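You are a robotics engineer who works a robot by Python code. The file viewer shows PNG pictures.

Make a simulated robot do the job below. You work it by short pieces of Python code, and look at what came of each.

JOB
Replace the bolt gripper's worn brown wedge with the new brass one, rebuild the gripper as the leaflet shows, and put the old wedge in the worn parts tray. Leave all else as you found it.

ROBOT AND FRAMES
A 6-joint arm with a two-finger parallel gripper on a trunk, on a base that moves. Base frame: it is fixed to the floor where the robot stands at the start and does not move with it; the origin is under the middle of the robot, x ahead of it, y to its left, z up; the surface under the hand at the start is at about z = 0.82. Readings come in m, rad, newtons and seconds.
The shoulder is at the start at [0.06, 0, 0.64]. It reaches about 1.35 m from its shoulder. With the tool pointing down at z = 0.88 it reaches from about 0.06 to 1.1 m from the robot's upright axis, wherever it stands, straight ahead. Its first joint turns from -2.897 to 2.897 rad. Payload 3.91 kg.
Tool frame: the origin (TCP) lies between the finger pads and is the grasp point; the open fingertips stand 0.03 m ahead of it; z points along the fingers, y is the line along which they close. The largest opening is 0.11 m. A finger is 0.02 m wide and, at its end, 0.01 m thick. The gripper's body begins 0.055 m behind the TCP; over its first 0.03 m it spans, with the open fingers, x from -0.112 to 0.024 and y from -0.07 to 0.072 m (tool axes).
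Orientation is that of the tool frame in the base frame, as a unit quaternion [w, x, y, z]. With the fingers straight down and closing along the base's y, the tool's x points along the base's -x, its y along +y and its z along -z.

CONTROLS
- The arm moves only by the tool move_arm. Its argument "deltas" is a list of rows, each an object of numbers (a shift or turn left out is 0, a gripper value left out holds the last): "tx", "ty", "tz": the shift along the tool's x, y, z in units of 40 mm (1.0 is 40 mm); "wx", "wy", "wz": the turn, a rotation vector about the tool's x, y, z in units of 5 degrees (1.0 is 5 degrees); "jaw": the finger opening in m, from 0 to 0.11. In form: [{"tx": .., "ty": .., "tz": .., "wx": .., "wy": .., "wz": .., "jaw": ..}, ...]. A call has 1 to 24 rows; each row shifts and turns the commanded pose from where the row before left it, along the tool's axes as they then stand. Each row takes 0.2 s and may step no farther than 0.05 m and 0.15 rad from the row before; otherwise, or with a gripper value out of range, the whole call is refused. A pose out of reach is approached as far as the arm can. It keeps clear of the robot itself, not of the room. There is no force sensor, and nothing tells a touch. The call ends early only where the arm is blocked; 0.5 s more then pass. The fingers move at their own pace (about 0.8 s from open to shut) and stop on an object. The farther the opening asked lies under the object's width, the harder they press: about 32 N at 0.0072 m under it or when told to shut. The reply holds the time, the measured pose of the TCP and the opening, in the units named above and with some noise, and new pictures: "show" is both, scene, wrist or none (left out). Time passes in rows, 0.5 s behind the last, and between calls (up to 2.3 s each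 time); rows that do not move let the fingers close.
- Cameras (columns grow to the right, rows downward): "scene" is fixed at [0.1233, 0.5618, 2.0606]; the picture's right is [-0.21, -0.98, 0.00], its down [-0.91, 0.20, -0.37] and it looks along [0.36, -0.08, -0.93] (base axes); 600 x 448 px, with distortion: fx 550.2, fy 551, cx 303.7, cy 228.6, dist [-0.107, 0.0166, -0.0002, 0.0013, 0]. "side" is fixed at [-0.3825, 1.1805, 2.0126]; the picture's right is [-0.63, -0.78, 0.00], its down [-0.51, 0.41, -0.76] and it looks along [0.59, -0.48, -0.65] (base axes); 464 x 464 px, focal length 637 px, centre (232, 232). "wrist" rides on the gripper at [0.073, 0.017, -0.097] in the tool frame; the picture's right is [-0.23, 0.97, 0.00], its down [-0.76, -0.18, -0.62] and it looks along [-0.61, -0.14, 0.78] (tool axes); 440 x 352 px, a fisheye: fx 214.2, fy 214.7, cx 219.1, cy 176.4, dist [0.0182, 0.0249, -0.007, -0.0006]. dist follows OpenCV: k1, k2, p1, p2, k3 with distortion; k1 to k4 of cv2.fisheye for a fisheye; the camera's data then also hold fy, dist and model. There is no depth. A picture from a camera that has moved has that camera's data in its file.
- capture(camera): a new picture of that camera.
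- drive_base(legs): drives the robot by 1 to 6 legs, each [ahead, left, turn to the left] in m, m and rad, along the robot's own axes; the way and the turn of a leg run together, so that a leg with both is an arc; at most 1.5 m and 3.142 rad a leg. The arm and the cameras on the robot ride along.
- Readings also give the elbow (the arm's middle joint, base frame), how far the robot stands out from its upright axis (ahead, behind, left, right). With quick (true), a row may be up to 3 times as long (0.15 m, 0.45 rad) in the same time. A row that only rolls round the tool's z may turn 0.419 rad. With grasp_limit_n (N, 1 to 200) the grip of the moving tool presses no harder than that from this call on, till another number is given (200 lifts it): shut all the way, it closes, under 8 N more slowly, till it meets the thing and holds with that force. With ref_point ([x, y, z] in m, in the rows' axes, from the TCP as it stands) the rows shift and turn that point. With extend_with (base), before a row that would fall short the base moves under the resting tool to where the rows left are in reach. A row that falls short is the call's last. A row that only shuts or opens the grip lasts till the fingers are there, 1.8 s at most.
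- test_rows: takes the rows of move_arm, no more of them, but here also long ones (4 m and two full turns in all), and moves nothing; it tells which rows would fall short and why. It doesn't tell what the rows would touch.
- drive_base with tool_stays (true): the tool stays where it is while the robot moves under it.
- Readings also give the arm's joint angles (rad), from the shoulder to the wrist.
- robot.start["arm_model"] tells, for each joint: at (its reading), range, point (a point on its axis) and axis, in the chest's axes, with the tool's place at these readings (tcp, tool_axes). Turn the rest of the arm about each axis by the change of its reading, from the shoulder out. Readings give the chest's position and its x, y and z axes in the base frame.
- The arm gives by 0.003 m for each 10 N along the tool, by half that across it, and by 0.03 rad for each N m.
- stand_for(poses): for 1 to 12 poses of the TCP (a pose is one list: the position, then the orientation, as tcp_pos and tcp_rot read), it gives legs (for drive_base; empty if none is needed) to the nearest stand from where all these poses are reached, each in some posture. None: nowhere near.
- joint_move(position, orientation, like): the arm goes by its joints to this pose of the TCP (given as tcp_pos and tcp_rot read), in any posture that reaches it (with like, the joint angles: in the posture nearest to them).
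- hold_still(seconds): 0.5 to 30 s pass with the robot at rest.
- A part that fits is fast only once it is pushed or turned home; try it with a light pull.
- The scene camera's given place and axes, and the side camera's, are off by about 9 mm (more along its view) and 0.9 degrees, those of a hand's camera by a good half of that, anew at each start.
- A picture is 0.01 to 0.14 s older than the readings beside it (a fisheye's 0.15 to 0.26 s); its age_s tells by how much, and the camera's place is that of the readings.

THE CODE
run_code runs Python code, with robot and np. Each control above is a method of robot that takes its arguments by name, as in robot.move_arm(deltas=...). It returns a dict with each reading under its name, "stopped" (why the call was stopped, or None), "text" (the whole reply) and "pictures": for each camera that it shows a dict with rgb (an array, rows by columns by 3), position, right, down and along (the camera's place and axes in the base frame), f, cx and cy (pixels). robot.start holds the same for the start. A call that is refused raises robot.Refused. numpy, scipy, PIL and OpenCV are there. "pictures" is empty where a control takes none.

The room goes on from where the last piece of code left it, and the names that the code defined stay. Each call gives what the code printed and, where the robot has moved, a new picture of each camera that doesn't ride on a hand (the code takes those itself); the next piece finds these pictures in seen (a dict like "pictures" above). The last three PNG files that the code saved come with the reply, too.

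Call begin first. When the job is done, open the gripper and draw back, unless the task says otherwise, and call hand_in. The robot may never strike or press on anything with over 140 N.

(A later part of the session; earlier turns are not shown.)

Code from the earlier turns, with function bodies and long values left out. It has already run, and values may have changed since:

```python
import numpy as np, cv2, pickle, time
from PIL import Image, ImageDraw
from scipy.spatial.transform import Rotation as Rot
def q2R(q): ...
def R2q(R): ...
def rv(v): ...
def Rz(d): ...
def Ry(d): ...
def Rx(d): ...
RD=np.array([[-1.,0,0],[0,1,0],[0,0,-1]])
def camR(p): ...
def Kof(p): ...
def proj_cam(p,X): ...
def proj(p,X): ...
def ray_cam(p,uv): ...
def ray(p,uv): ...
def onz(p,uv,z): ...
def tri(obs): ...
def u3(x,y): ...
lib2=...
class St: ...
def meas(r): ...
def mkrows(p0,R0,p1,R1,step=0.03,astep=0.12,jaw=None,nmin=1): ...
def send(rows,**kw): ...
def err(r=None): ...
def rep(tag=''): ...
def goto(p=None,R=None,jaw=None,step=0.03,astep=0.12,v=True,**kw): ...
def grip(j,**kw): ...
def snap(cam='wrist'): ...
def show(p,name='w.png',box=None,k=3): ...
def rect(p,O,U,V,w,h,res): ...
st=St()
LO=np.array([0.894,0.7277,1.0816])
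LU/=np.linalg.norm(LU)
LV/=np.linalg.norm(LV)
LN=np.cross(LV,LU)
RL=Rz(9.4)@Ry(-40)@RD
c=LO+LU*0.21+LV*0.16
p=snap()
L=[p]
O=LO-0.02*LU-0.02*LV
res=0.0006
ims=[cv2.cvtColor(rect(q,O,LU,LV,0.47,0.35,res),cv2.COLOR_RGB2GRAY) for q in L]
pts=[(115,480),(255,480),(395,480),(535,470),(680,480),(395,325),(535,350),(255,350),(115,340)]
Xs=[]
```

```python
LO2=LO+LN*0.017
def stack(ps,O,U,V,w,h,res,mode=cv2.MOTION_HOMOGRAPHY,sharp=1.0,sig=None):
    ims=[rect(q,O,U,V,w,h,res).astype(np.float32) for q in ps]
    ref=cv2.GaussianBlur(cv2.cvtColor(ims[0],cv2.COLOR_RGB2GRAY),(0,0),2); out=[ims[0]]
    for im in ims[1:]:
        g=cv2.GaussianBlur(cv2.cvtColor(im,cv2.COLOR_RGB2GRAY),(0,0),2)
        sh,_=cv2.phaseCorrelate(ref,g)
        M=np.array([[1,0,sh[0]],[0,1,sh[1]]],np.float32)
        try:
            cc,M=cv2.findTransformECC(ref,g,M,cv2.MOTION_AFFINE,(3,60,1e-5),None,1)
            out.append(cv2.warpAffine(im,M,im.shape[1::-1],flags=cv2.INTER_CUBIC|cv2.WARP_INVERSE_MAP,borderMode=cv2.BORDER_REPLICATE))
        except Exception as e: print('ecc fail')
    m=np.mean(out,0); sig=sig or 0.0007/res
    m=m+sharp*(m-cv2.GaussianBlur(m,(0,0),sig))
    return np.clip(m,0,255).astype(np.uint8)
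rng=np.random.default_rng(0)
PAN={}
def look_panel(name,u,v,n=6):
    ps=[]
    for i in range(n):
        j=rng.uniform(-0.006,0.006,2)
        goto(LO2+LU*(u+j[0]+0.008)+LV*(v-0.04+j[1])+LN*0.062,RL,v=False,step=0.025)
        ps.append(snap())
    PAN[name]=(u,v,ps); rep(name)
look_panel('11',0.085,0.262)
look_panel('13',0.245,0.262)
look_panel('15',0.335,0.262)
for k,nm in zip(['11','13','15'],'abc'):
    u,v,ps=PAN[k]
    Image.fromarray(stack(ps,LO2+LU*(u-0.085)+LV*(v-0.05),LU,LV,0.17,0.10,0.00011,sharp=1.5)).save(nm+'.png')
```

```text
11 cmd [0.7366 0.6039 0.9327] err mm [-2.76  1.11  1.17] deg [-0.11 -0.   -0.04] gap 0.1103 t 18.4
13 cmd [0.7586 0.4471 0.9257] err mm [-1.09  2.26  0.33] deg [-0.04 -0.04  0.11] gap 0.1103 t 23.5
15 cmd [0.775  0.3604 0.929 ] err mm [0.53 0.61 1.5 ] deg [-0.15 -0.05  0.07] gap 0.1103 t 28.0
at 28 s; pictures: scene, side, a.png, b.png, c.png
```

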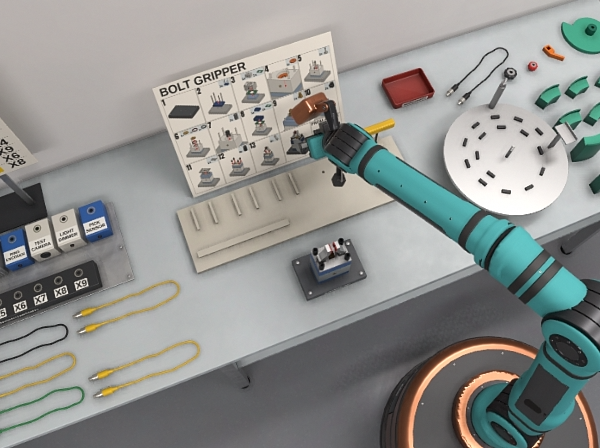

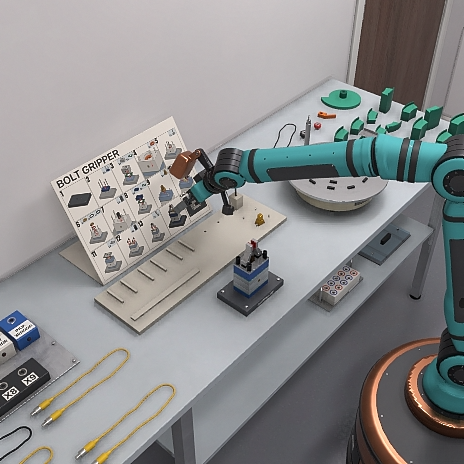

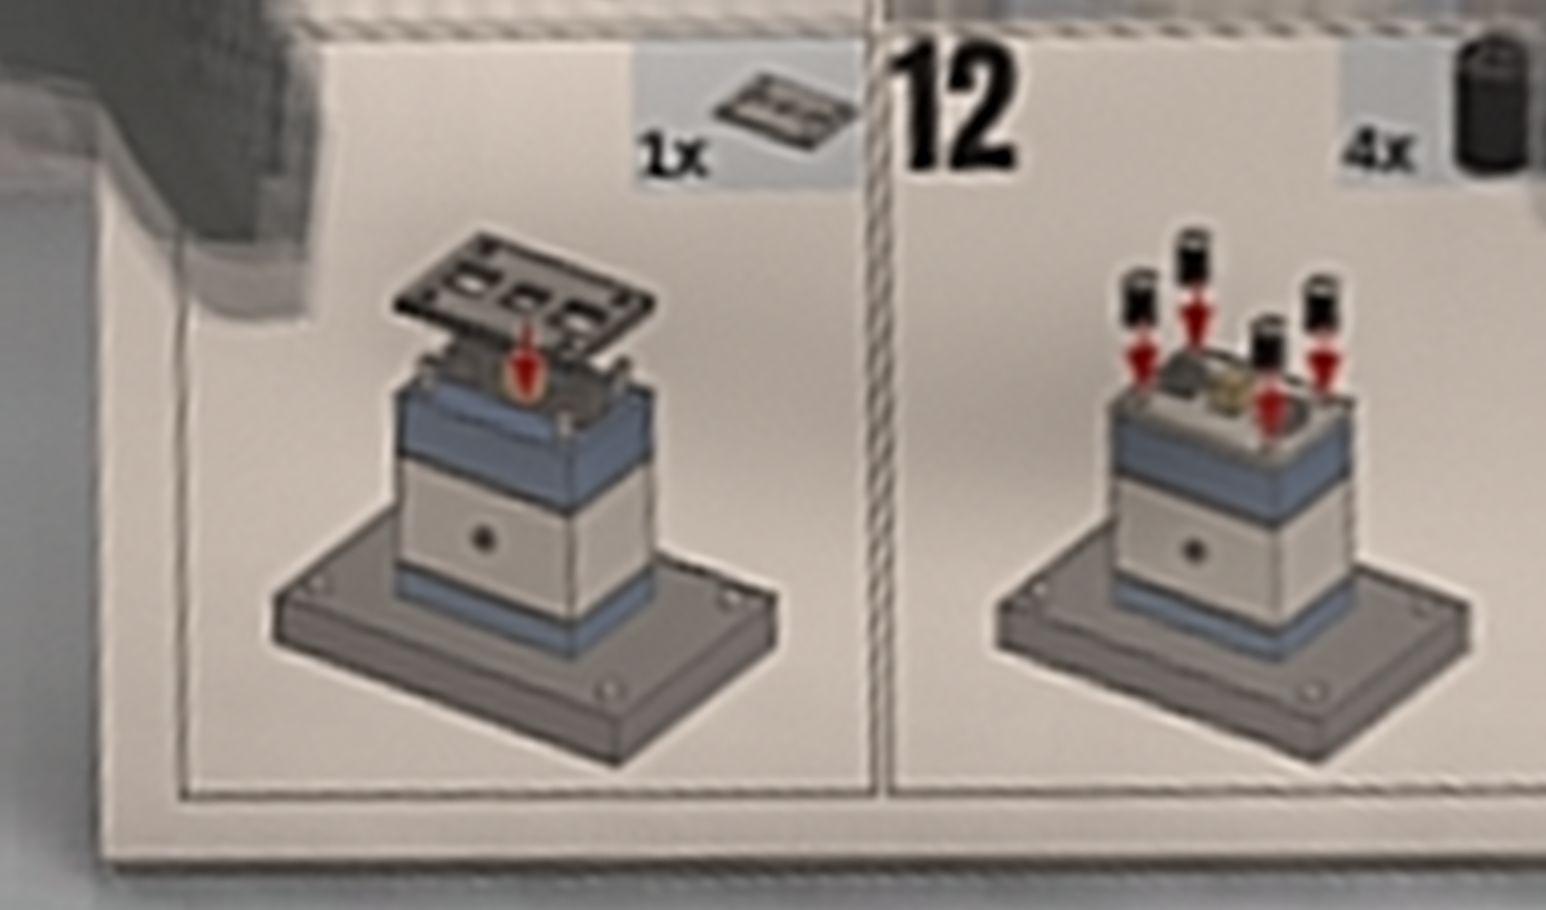

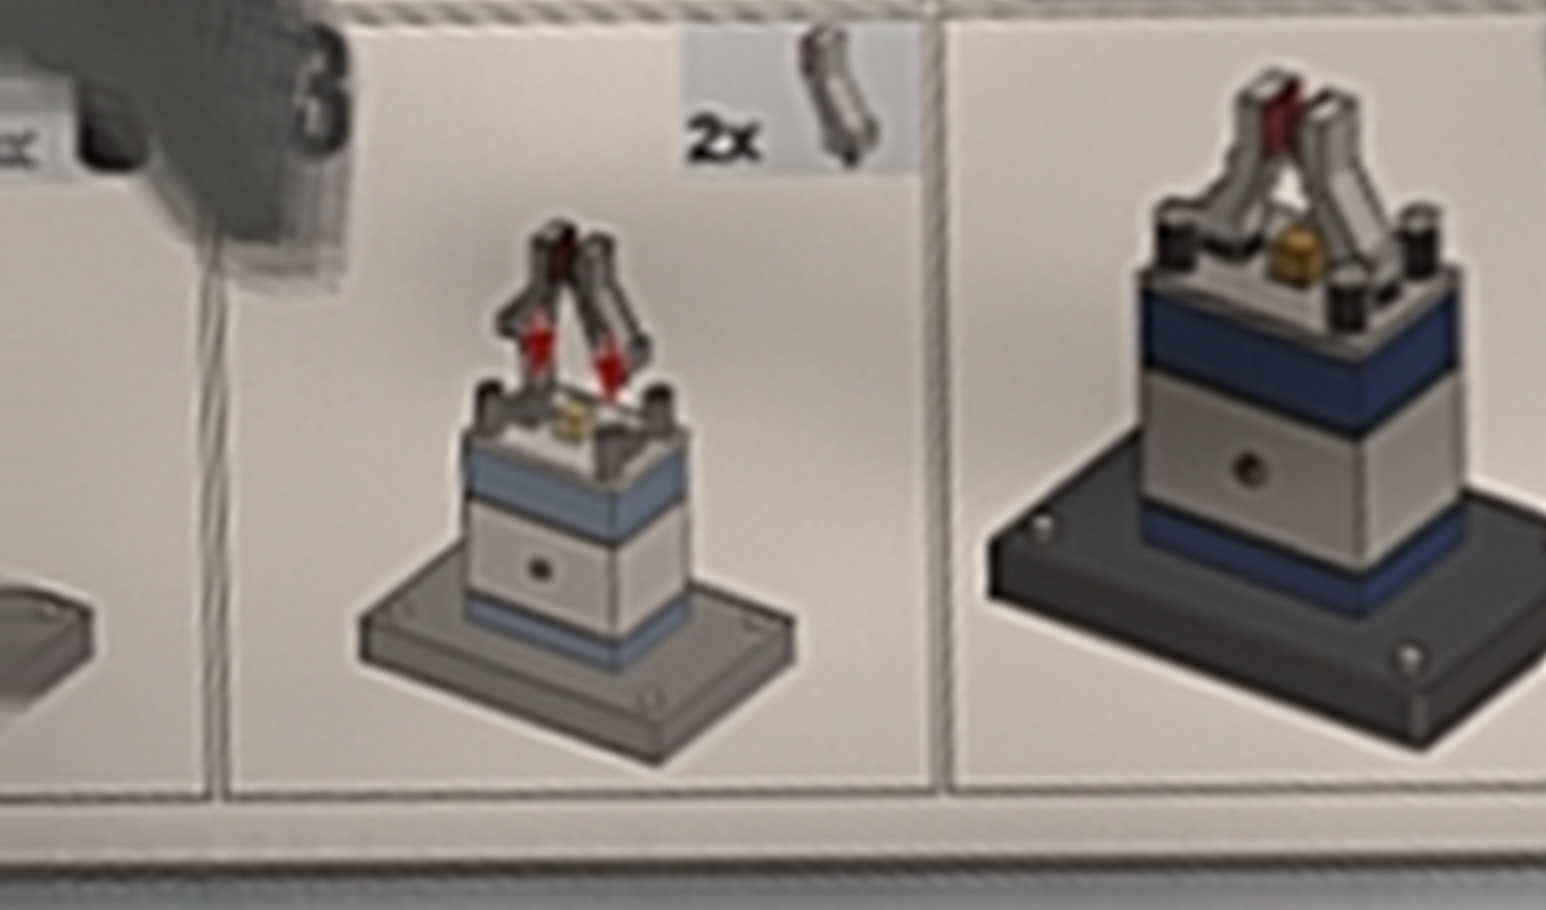

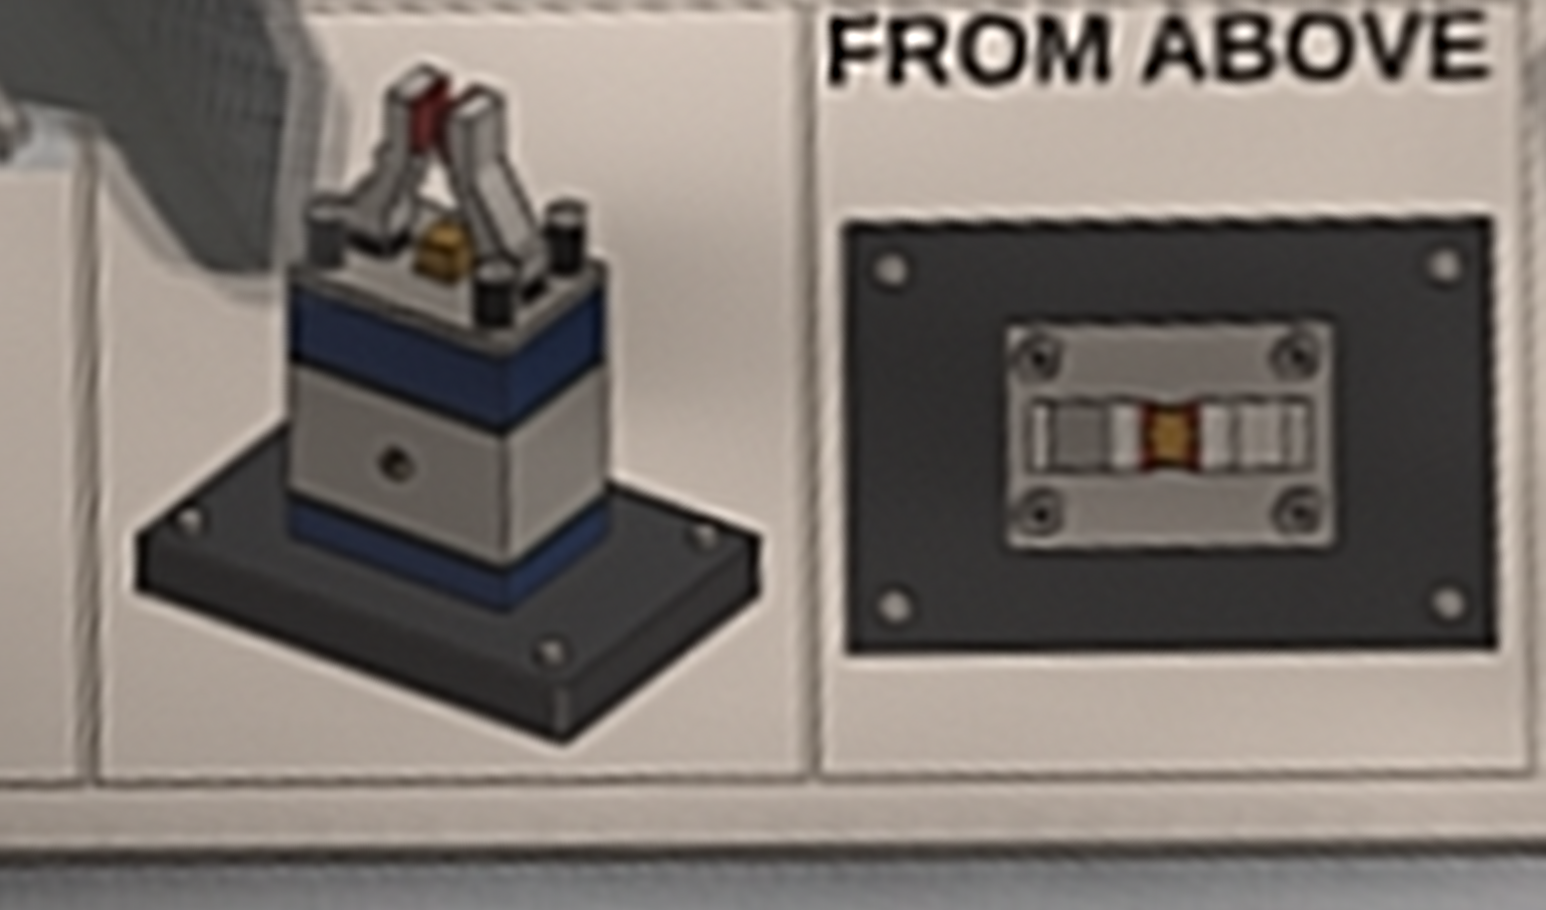

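```python
look_panel('9',0.335,0.172,8)
look_panel('7',0.17,0.172,5)
look_panel('4',0.335,0.085,5)
for k,nm in zip(['9','7','4'],'abc'):
    u,v,ps=PAN[k]
    Image.fromarray(stack(ps,LO2+LU*(u-0.085)+LV*(v-0.05),LU,LV,0.17,0.10,0.00011,sharp=1.5)).save(nm+'.png')
goto(st.p+LN*0.08)
```

```text
9 cmd [0.8198 0.3645 1.0079] err mm [-0.45  1.75 -0.84] deg [-0.15 -0.05  0.07] gap 0.1103 t 33.5
7 cmd [0.7924 0.5318 1.0087] err mm [-0.83  1.09 -0.13] deg [-0.04  0.    0.1 ] gap 0.1103 t 37.9
4 cmd [0.858  0.3725 1.0764] err mm [-0.8  -0.43  1.02] deg [-0.1  -0.15 -0.04] gap 0.1103 t 42.5
 cmd [0.7894 0.3611 1.116 ] err mm [-2.02  1.89 -2.76] deg [-0.23  0.09 -0.08] gap 0.1103 t 43.7
at 44 s; pictures: scene, side, a.png, b.png, c.png
```

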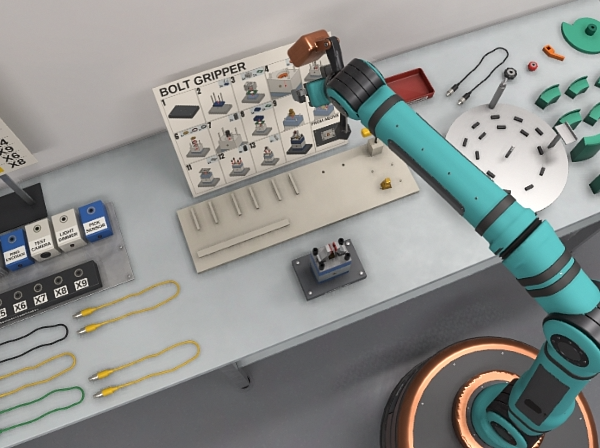

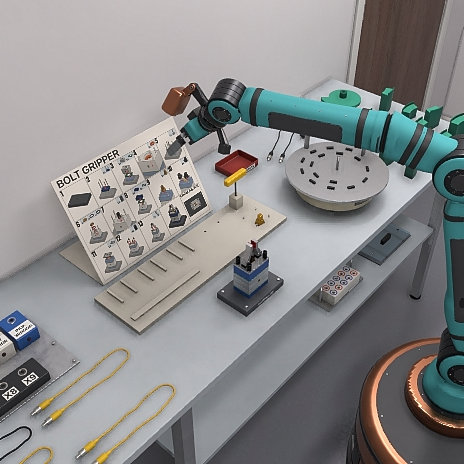

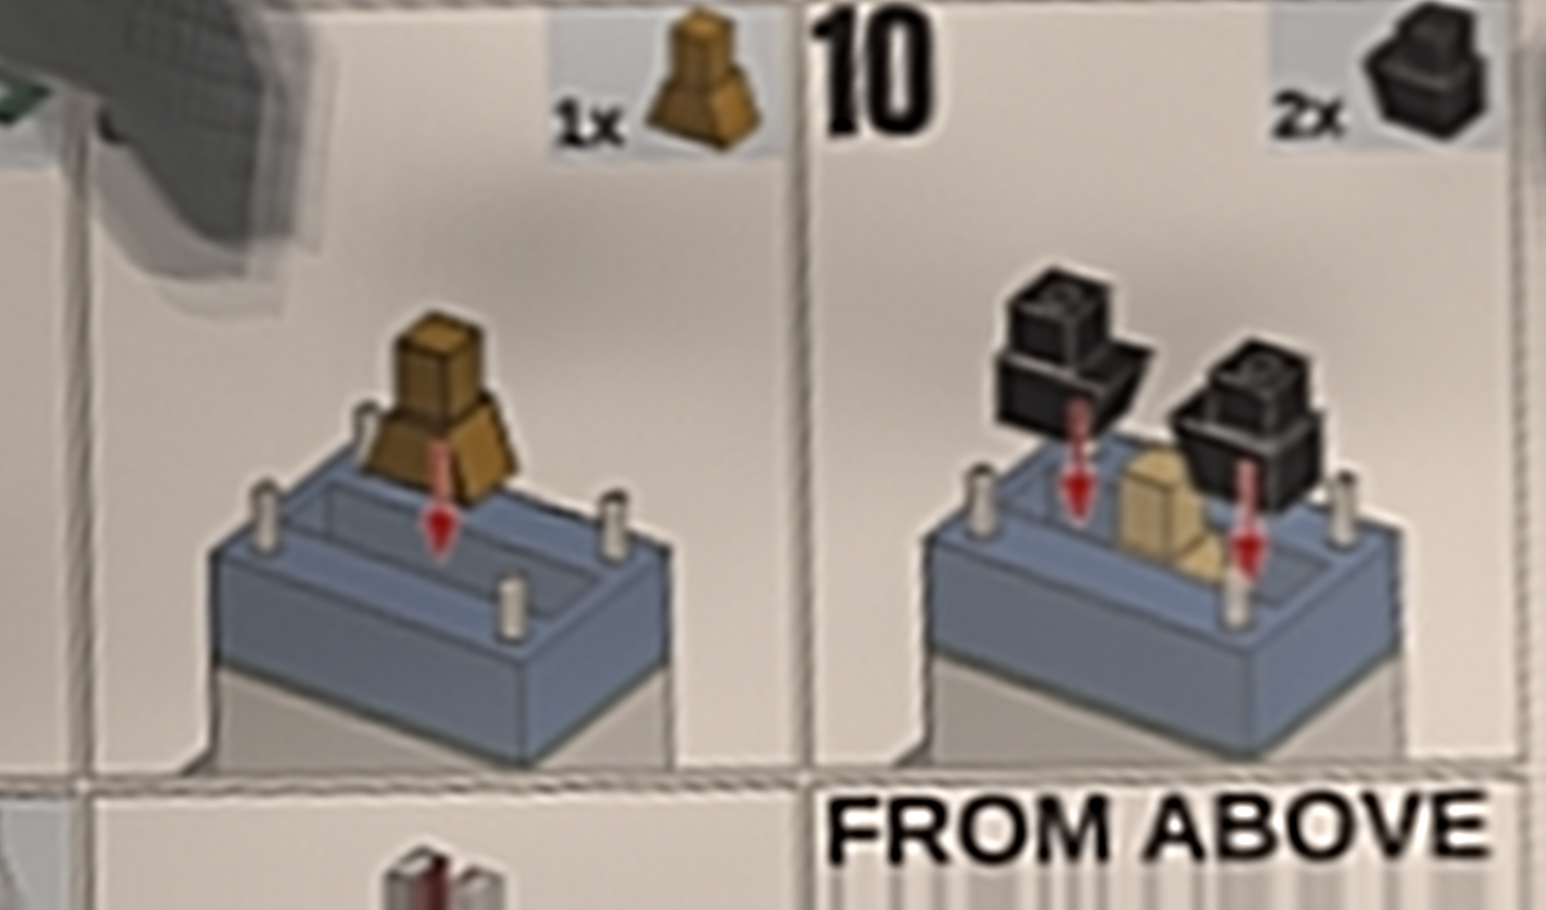

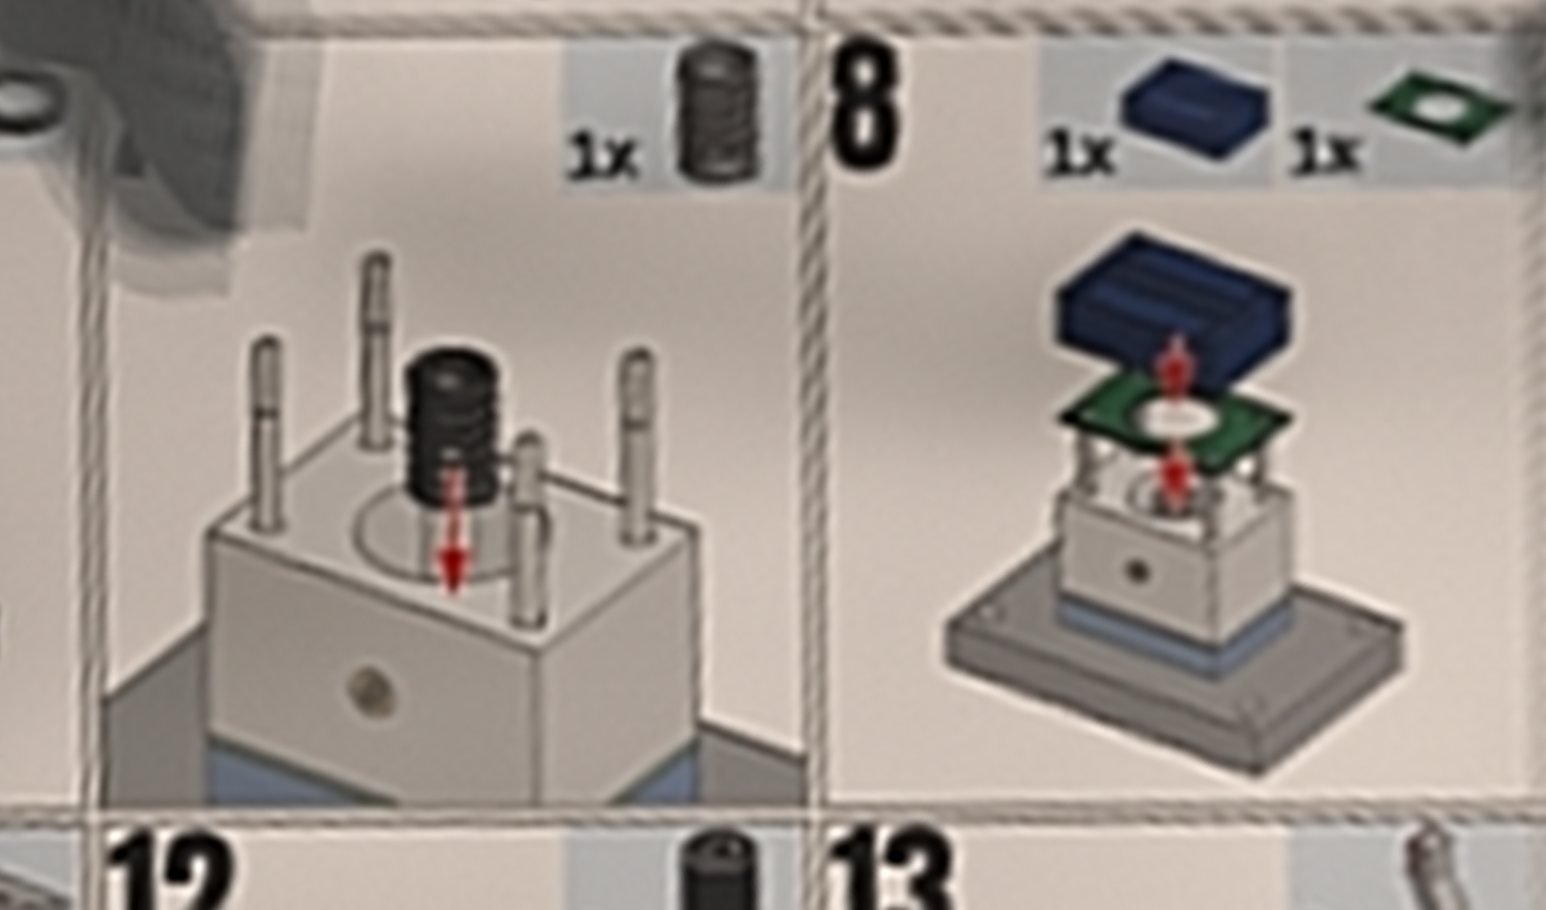

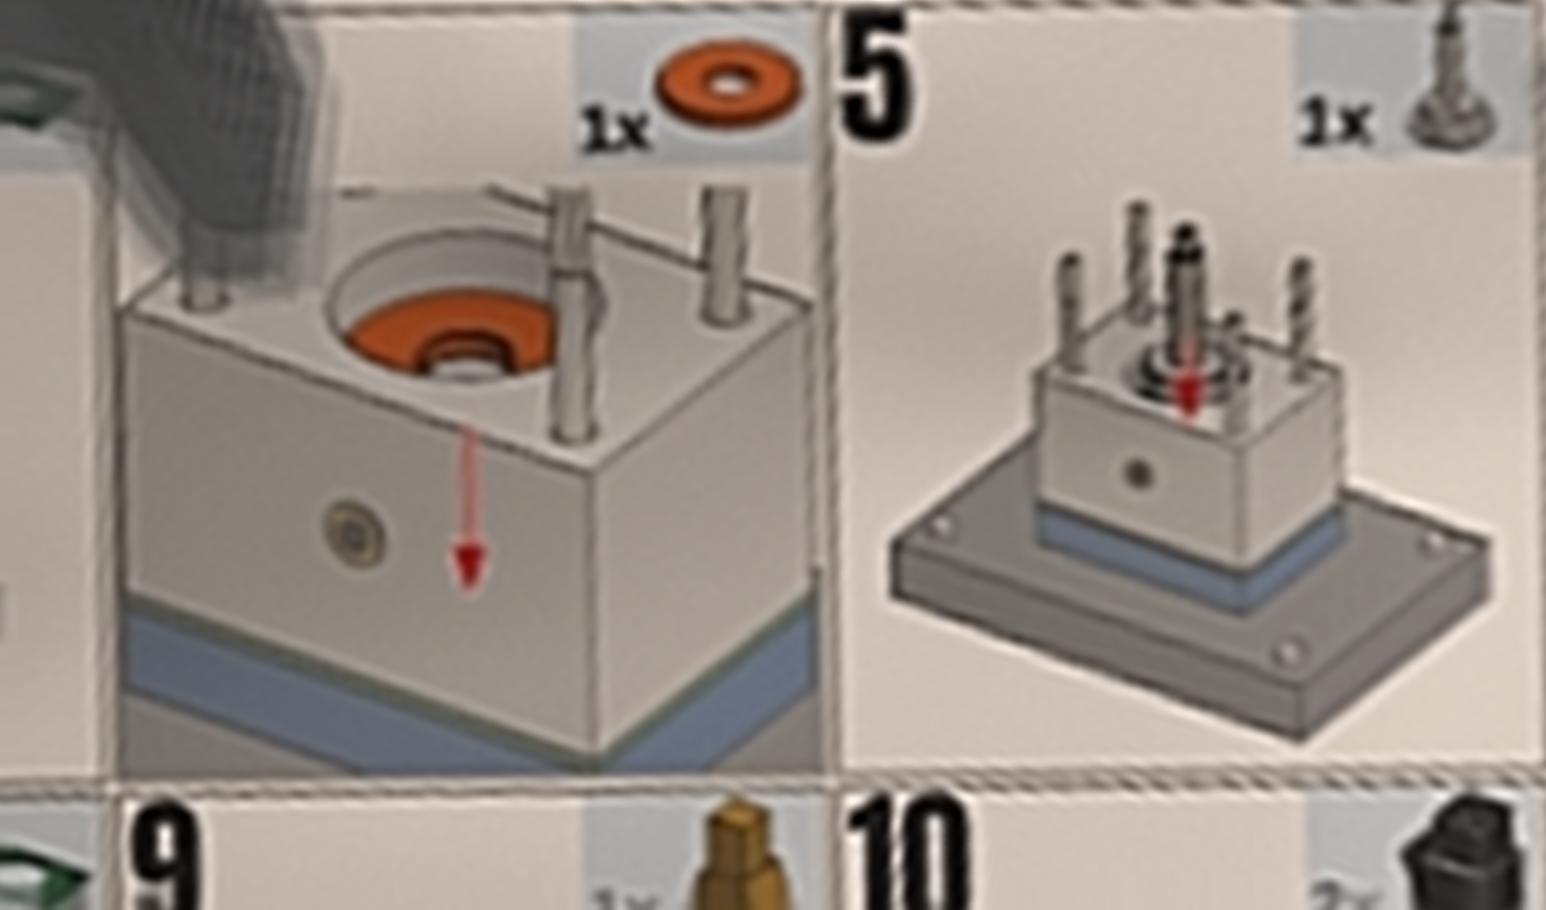

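```python
def vcam(p,X,w=0.12,n=900,up=(0,0,1),h=None):
    # virtual pinhole view from the picture's camera centre, looking at X; returns picture dict
    d=np.array(X)-p['position']; dist=np.linalg.norm(d); a=d/dist
    r=np.cross(a,np.array(up,float)); r/=np.linalg.norm(r); dn=np.cross(a,r)
    m=n if h is None else int(n*h/w)
    v=dict(position=p['position'],right=r,down=dn,along=a,f=n*dist/w,cx=(n-1)/2,cy=(m-1)/2)
    U,V=np.meshgrid(np.arange(n),np.arange(m))
    dirs=((U-v['cx'])/v['f']).reshape(-1,1)*r+((V-v['cy'])/v['f']).reshape(-1,1)*dn+a
    uv=proj(p,p['position']+dirs).astype(np.float32).reshape(m,n,2)
    v['rgb']=cv2.remap(p['rgb'],uv[...,0],uv[...,1],cv2.INTER_CUBIC)
    return v
def mosaic(ims,cols,name):
    ims=list(ims)
    while len(ims)%cols: ims.append(np.zeros_like(ims[0]))
    Image.fromarray(np.vstack([np.hstack(ims[i:i+cols]) for i in range(0,len(ims),cols)])).save(name)
def TR(yaw,tilt=0): return Rz(yaw)@Ry(-tilt)@RD
A0=np.array([0.472,0.42,0.94])
goto([0.55,0.40,1.12],TR(9))
SV=[]
for yaw in [9,-36,-81,-115,-36,54,99,144,189]:
    R=TR(yaw)
    goto(np.array([A0[0],A0[1],1.05])+R[:,0]*0.02,R,astep=0.14)
    SV.append(snap())
mosaic([vcam(q,A0,0.16,520)['rgb'] for q in SV],3,'a.png')
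show(SV[0],'b.png'); show(SV[6],'c.png')
```

```text
cmd [0.55 0.4  1.12] err mm [-3.6  0.4 -2.7] deg [-0.22 -0.13 -0.05] gap 0.1103 t 46.1
 cmd [0.4522 0.4169 1.05  ] err mm [-0.75 -0.07 -1.3 ] deg [-0.23 -0.02 -0.17] gap 0.1103 t 47.6
 cmd [0.4558 0.4318 1.05  ] err mm [-2.02 -1.66 -1.7 ] deg [0.04 0.11 0.25] gap 0.1103 t 49.3
 cmd [0.4689 0.4398 1.05  ] err mm [-0.57 -1.95  1.2 ] deg [-0.    0.   -0.08] gap 0.1103 t 51.0
 cmd [0.4805 0.4381 1.05  ] err mm [-2.25 -1.63  0.8 ] deg [-0.22  0.13 -0.  ] gap 0.1103 t 52.5
 cmd [0.4558 0.4318 1.05  ] err mm [-0.42 -1.26 -0.9 ] deg [-0.29 -0.15  0.25] gap 0.1103 t 55.3
 cmd [0.4602 0.4038 1.05  ] err mm [ 0.56 -2.02 -0.7 ] deg [-0.21  0.15  0.  ] gap 0.1103 t 58.1
 cmd [0.4751 0.4002 1.05  ] err mm [ 0.37 -1.25 -1.  ] deg [ 0.01 -0.16  0.08] gap 0.1103 t 59.8
 cmd [0.4882 0.4082 1.05  ] err mm [ 0.42 -0.34 -0.1 ] deg [-0.11  0.04  0.25] gap 0.1103 t 61.6
 cmd [0.4918 0.4231 1.05  ] err mm [ 0.25 -0.63 -1.1 ] deg [0.11 0.01 0.06] gap 0.1103 t 63.3
at 63 s; pictures: scene, side, a.png, b.png, c.png
```

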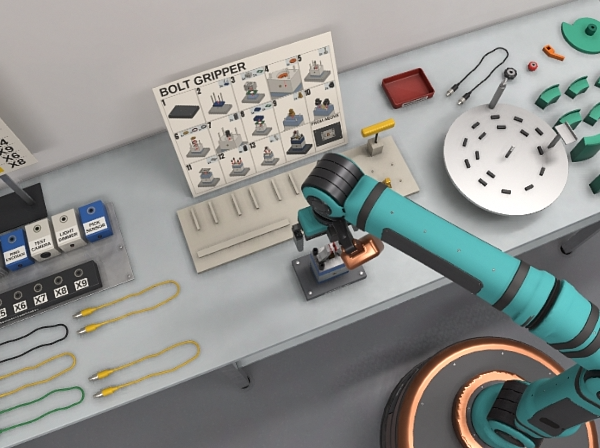

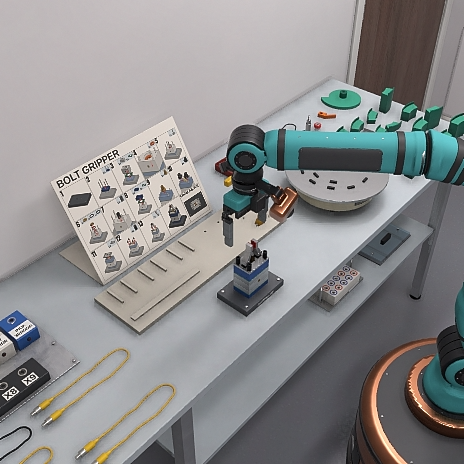

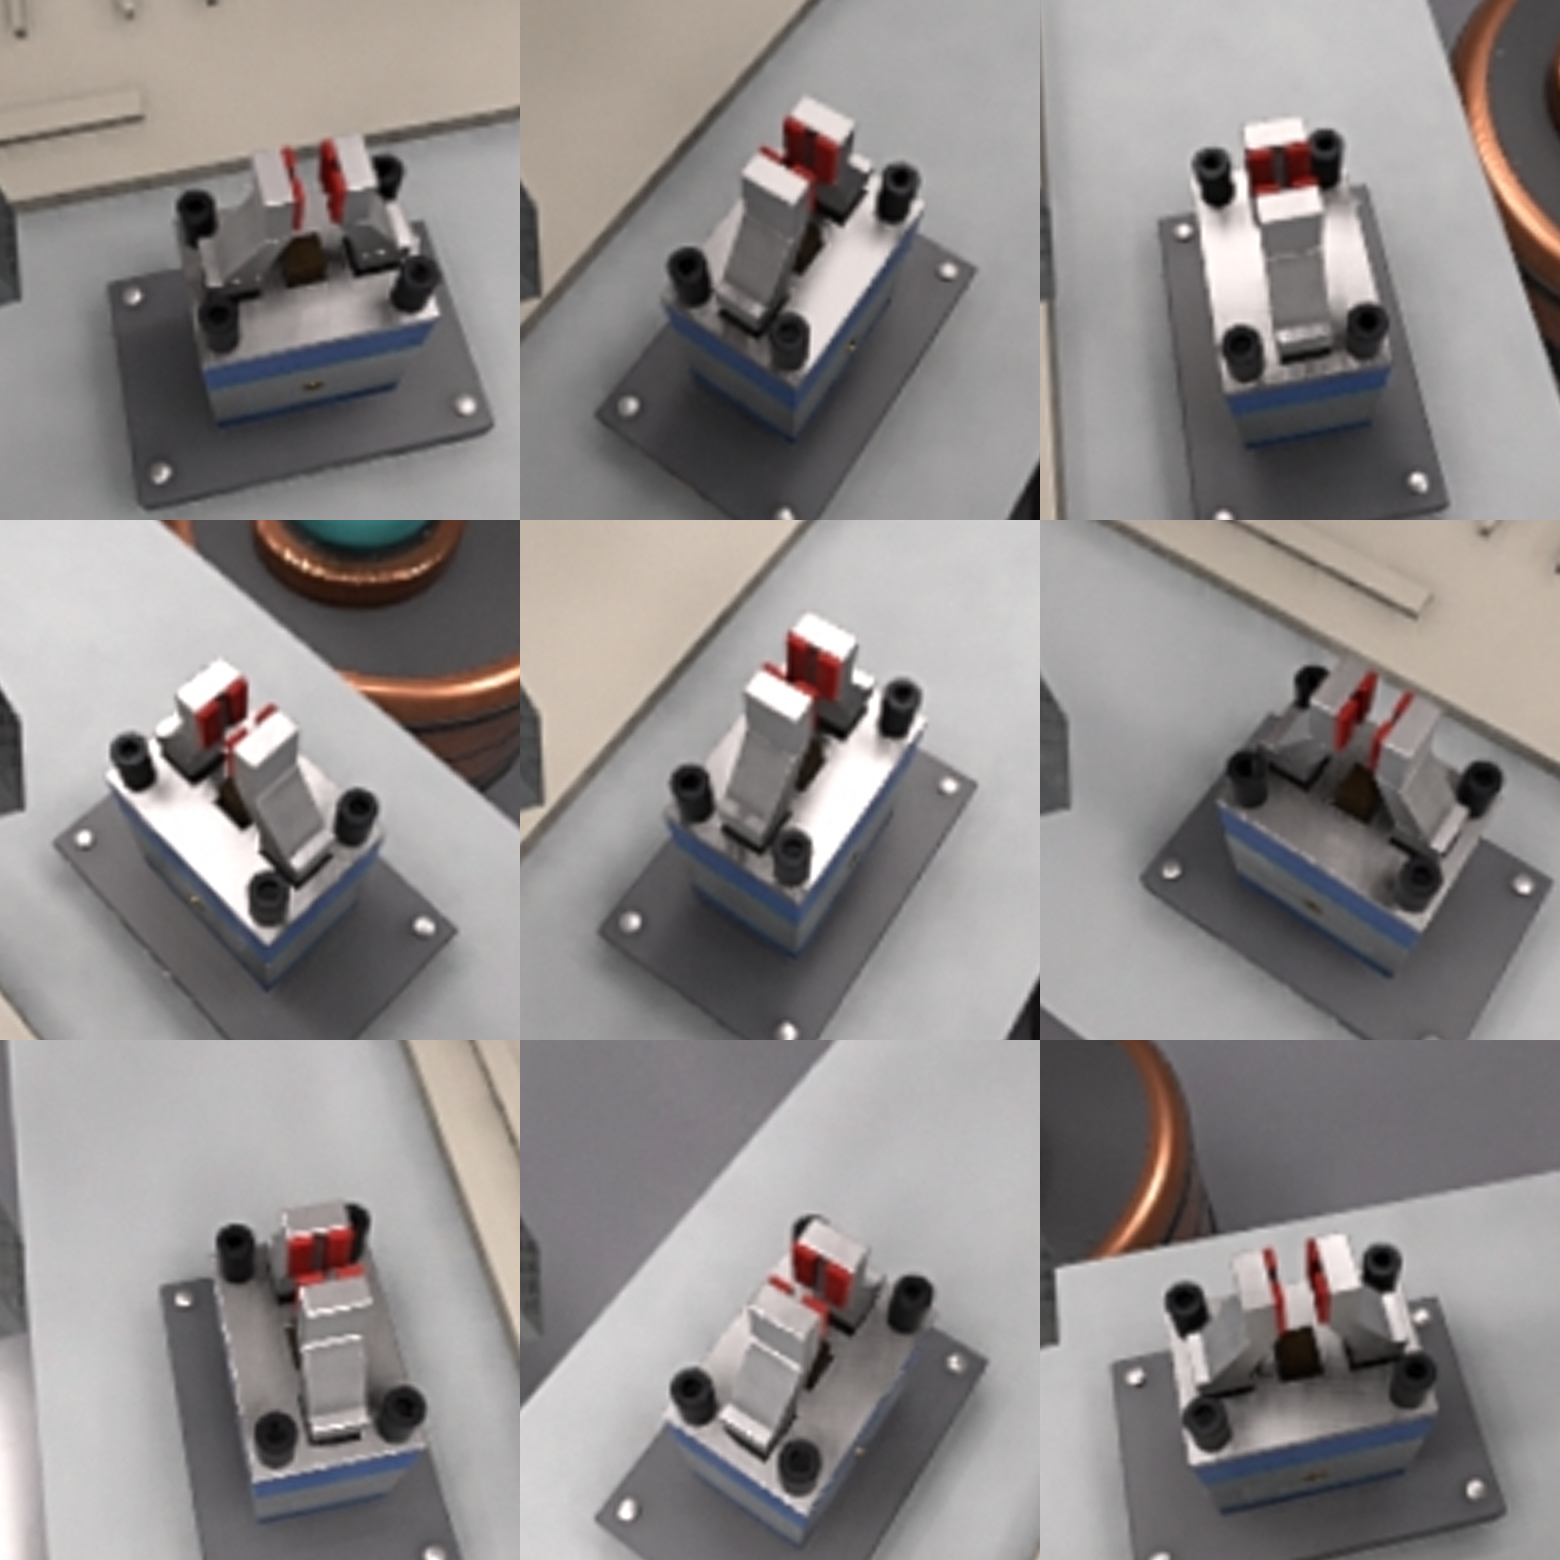

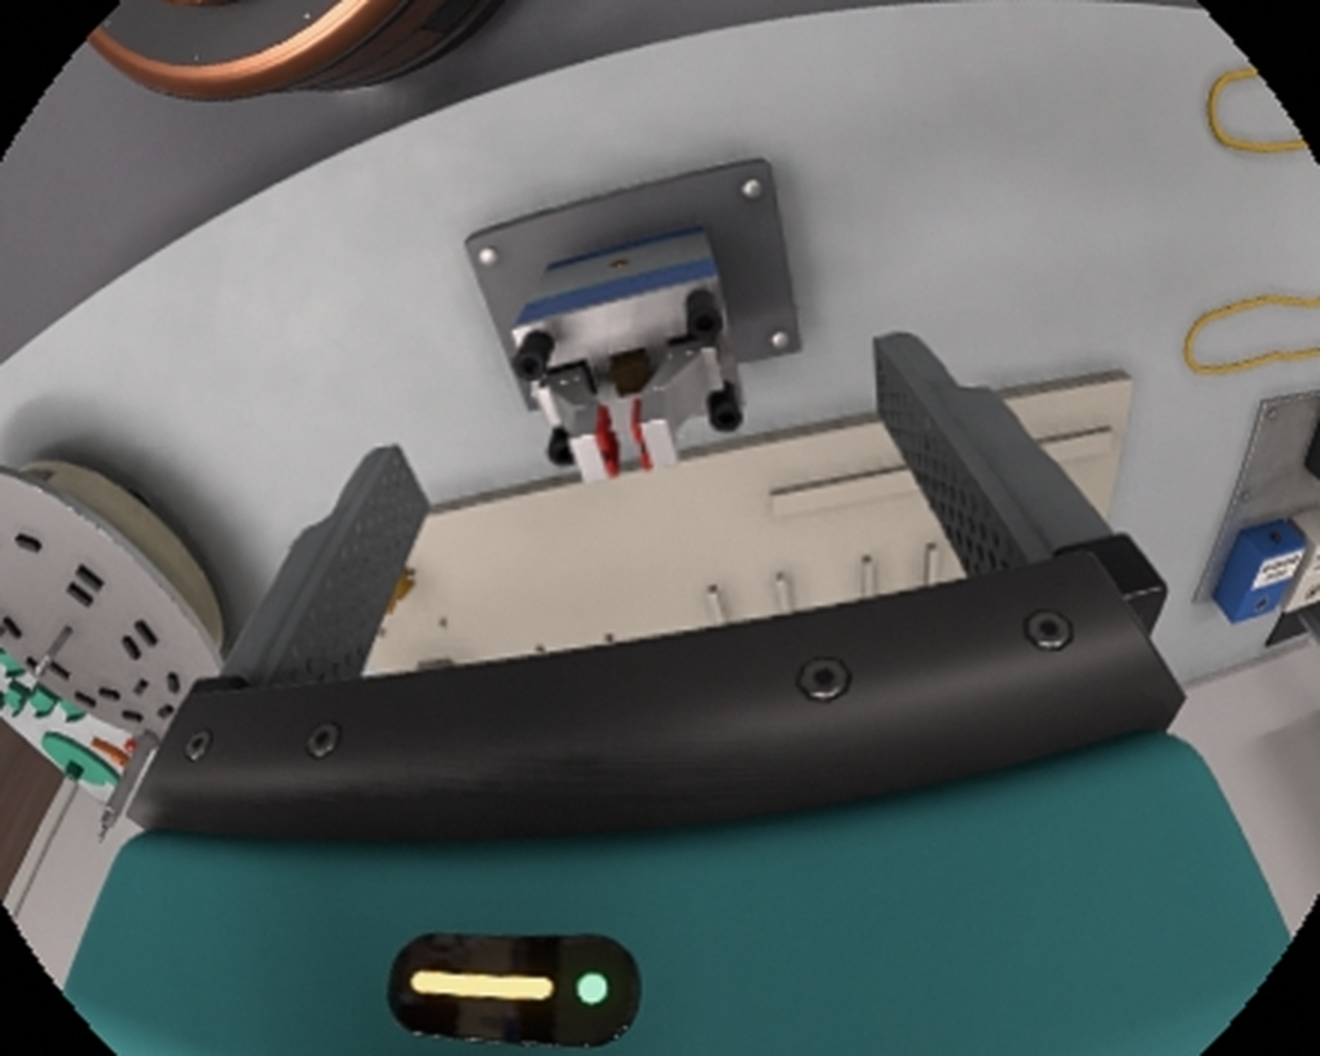

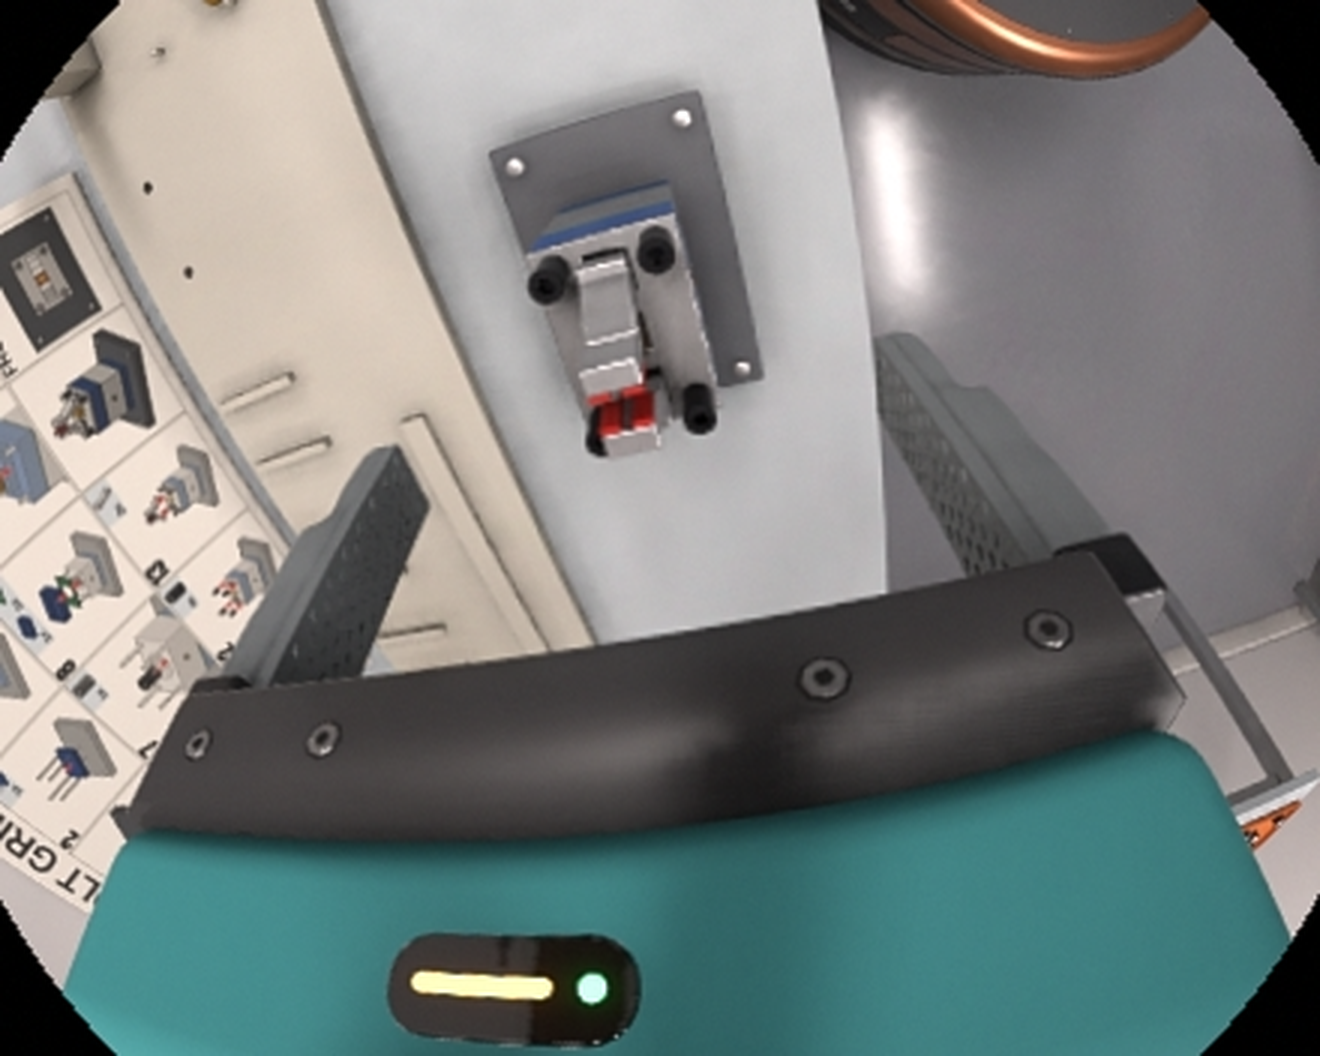

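```python
goto([0.56,0.38,1.08],TR(99),astep=0.14)
BV=[]
for pos,R in [([0.66,0.33,1.02],TR(9)),([0.66,0.22,1.0],TR(9)),([0.65,0.22,0.92],TR(9,10)),([0.68,0.35,0.90],TR(9,10)),([0.66,0.52,0.92],TR(9,10)),([0.63,0.64,0.92],TR(9,10))]:
    goto(pos,R,astep=0.14); BV.append(snap())
goto([0.66,0.45,1.08],TR(9,10))
goto([0.80,0.12,1.08],TR(9,35)); BV.append(snap())
goto([0.83,0.08,0.98],TR(9,35)); BV.append(snap())
goto([0.80,0.10,1.08],TR(9,35))
mosaic([cv2.resize(np.ascontiguousarray(q['rgb'][:240][::-1,::-1]),None,fx=2,fy=2,interpolation=cv2.INTER_CUBIC) for q in BV[:6]],2,'a.png')
Image.fromarray(vcam(BV[7],[0.92,0.09,0.83],0.22,1000,h=0.16)['rgb']).save('b.png')
Image.fromarray(vcam(BV[2],[0.72,0.22,0.86],0.22,1100,h=0.22)['rgb']).save('c.png')
```

```text
cmd [0.56 0.38 1.08] err mm [ 0.  -0.8 -0.9] deg [-0.16 -0.01  0.17] gap 0.1103 t 66.3
 cmd [0.66 0.33 1.02] err mm [ 1.  -0.6  0.3] deg [-0.11 -0.12  0.29] gap 0.1103 t 69.2
 cmd [0.66 0.22 1.  ] err mm [ 1.9  1.3 -1.4] deg [-0.11 -0.12  0.18] gap 0.1103 t 70.7
 cmd [0.65 0.22 0.92] err mm [ 2.9 -0.1  0.8] deg [ 0.24 -0.11  0.23] gap 0.1103 t 72.6
 cmd [0.68 0.35 0.9 ] err mm [-1.1 -0.8  0.1] deg [ 0.   -0.13  0.32] gap 0.1103 t 74.2
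 cmd [0.66 0.52 0.92] err mm [ 0.5 -0.7 -1.2] deg [ 0.   -0.13  0.32] gap 0.1103 t 76.0
 cmd [0.63 0.64 0.92] err mm [-2.  -1.5  1.3] deg [ 0.   -0.13  0.32] gap 0.1103 t 77.7
 cmd [0.66 0.45 1.08] err mm [ 1.8 -0.   1.7] deg [ 0.   -0.13  0.32] gap 0.1103 t 80.6
 cmd [0.8  0.12 1.08] err mm [-0.6 -2.4  0.7] deg [-0.07 -0.02 -0.  ] gap 0.1103 t 84.4
 cmd [0.83 0.08 0.98] err mm [-0.  -2.6 -0.2] deg [ 0.01 -0.02  0.14] gap 0.1103 t 85.7
 cmd [0.8  0.1  1.08] err mm [ 1.  -0.6 -0.7] deg [-0.07 -0.02 -0.  ] gap 0.1103 t 87.0
at 87 s; pictures: scene, side, a.png, b.png, c.png
```

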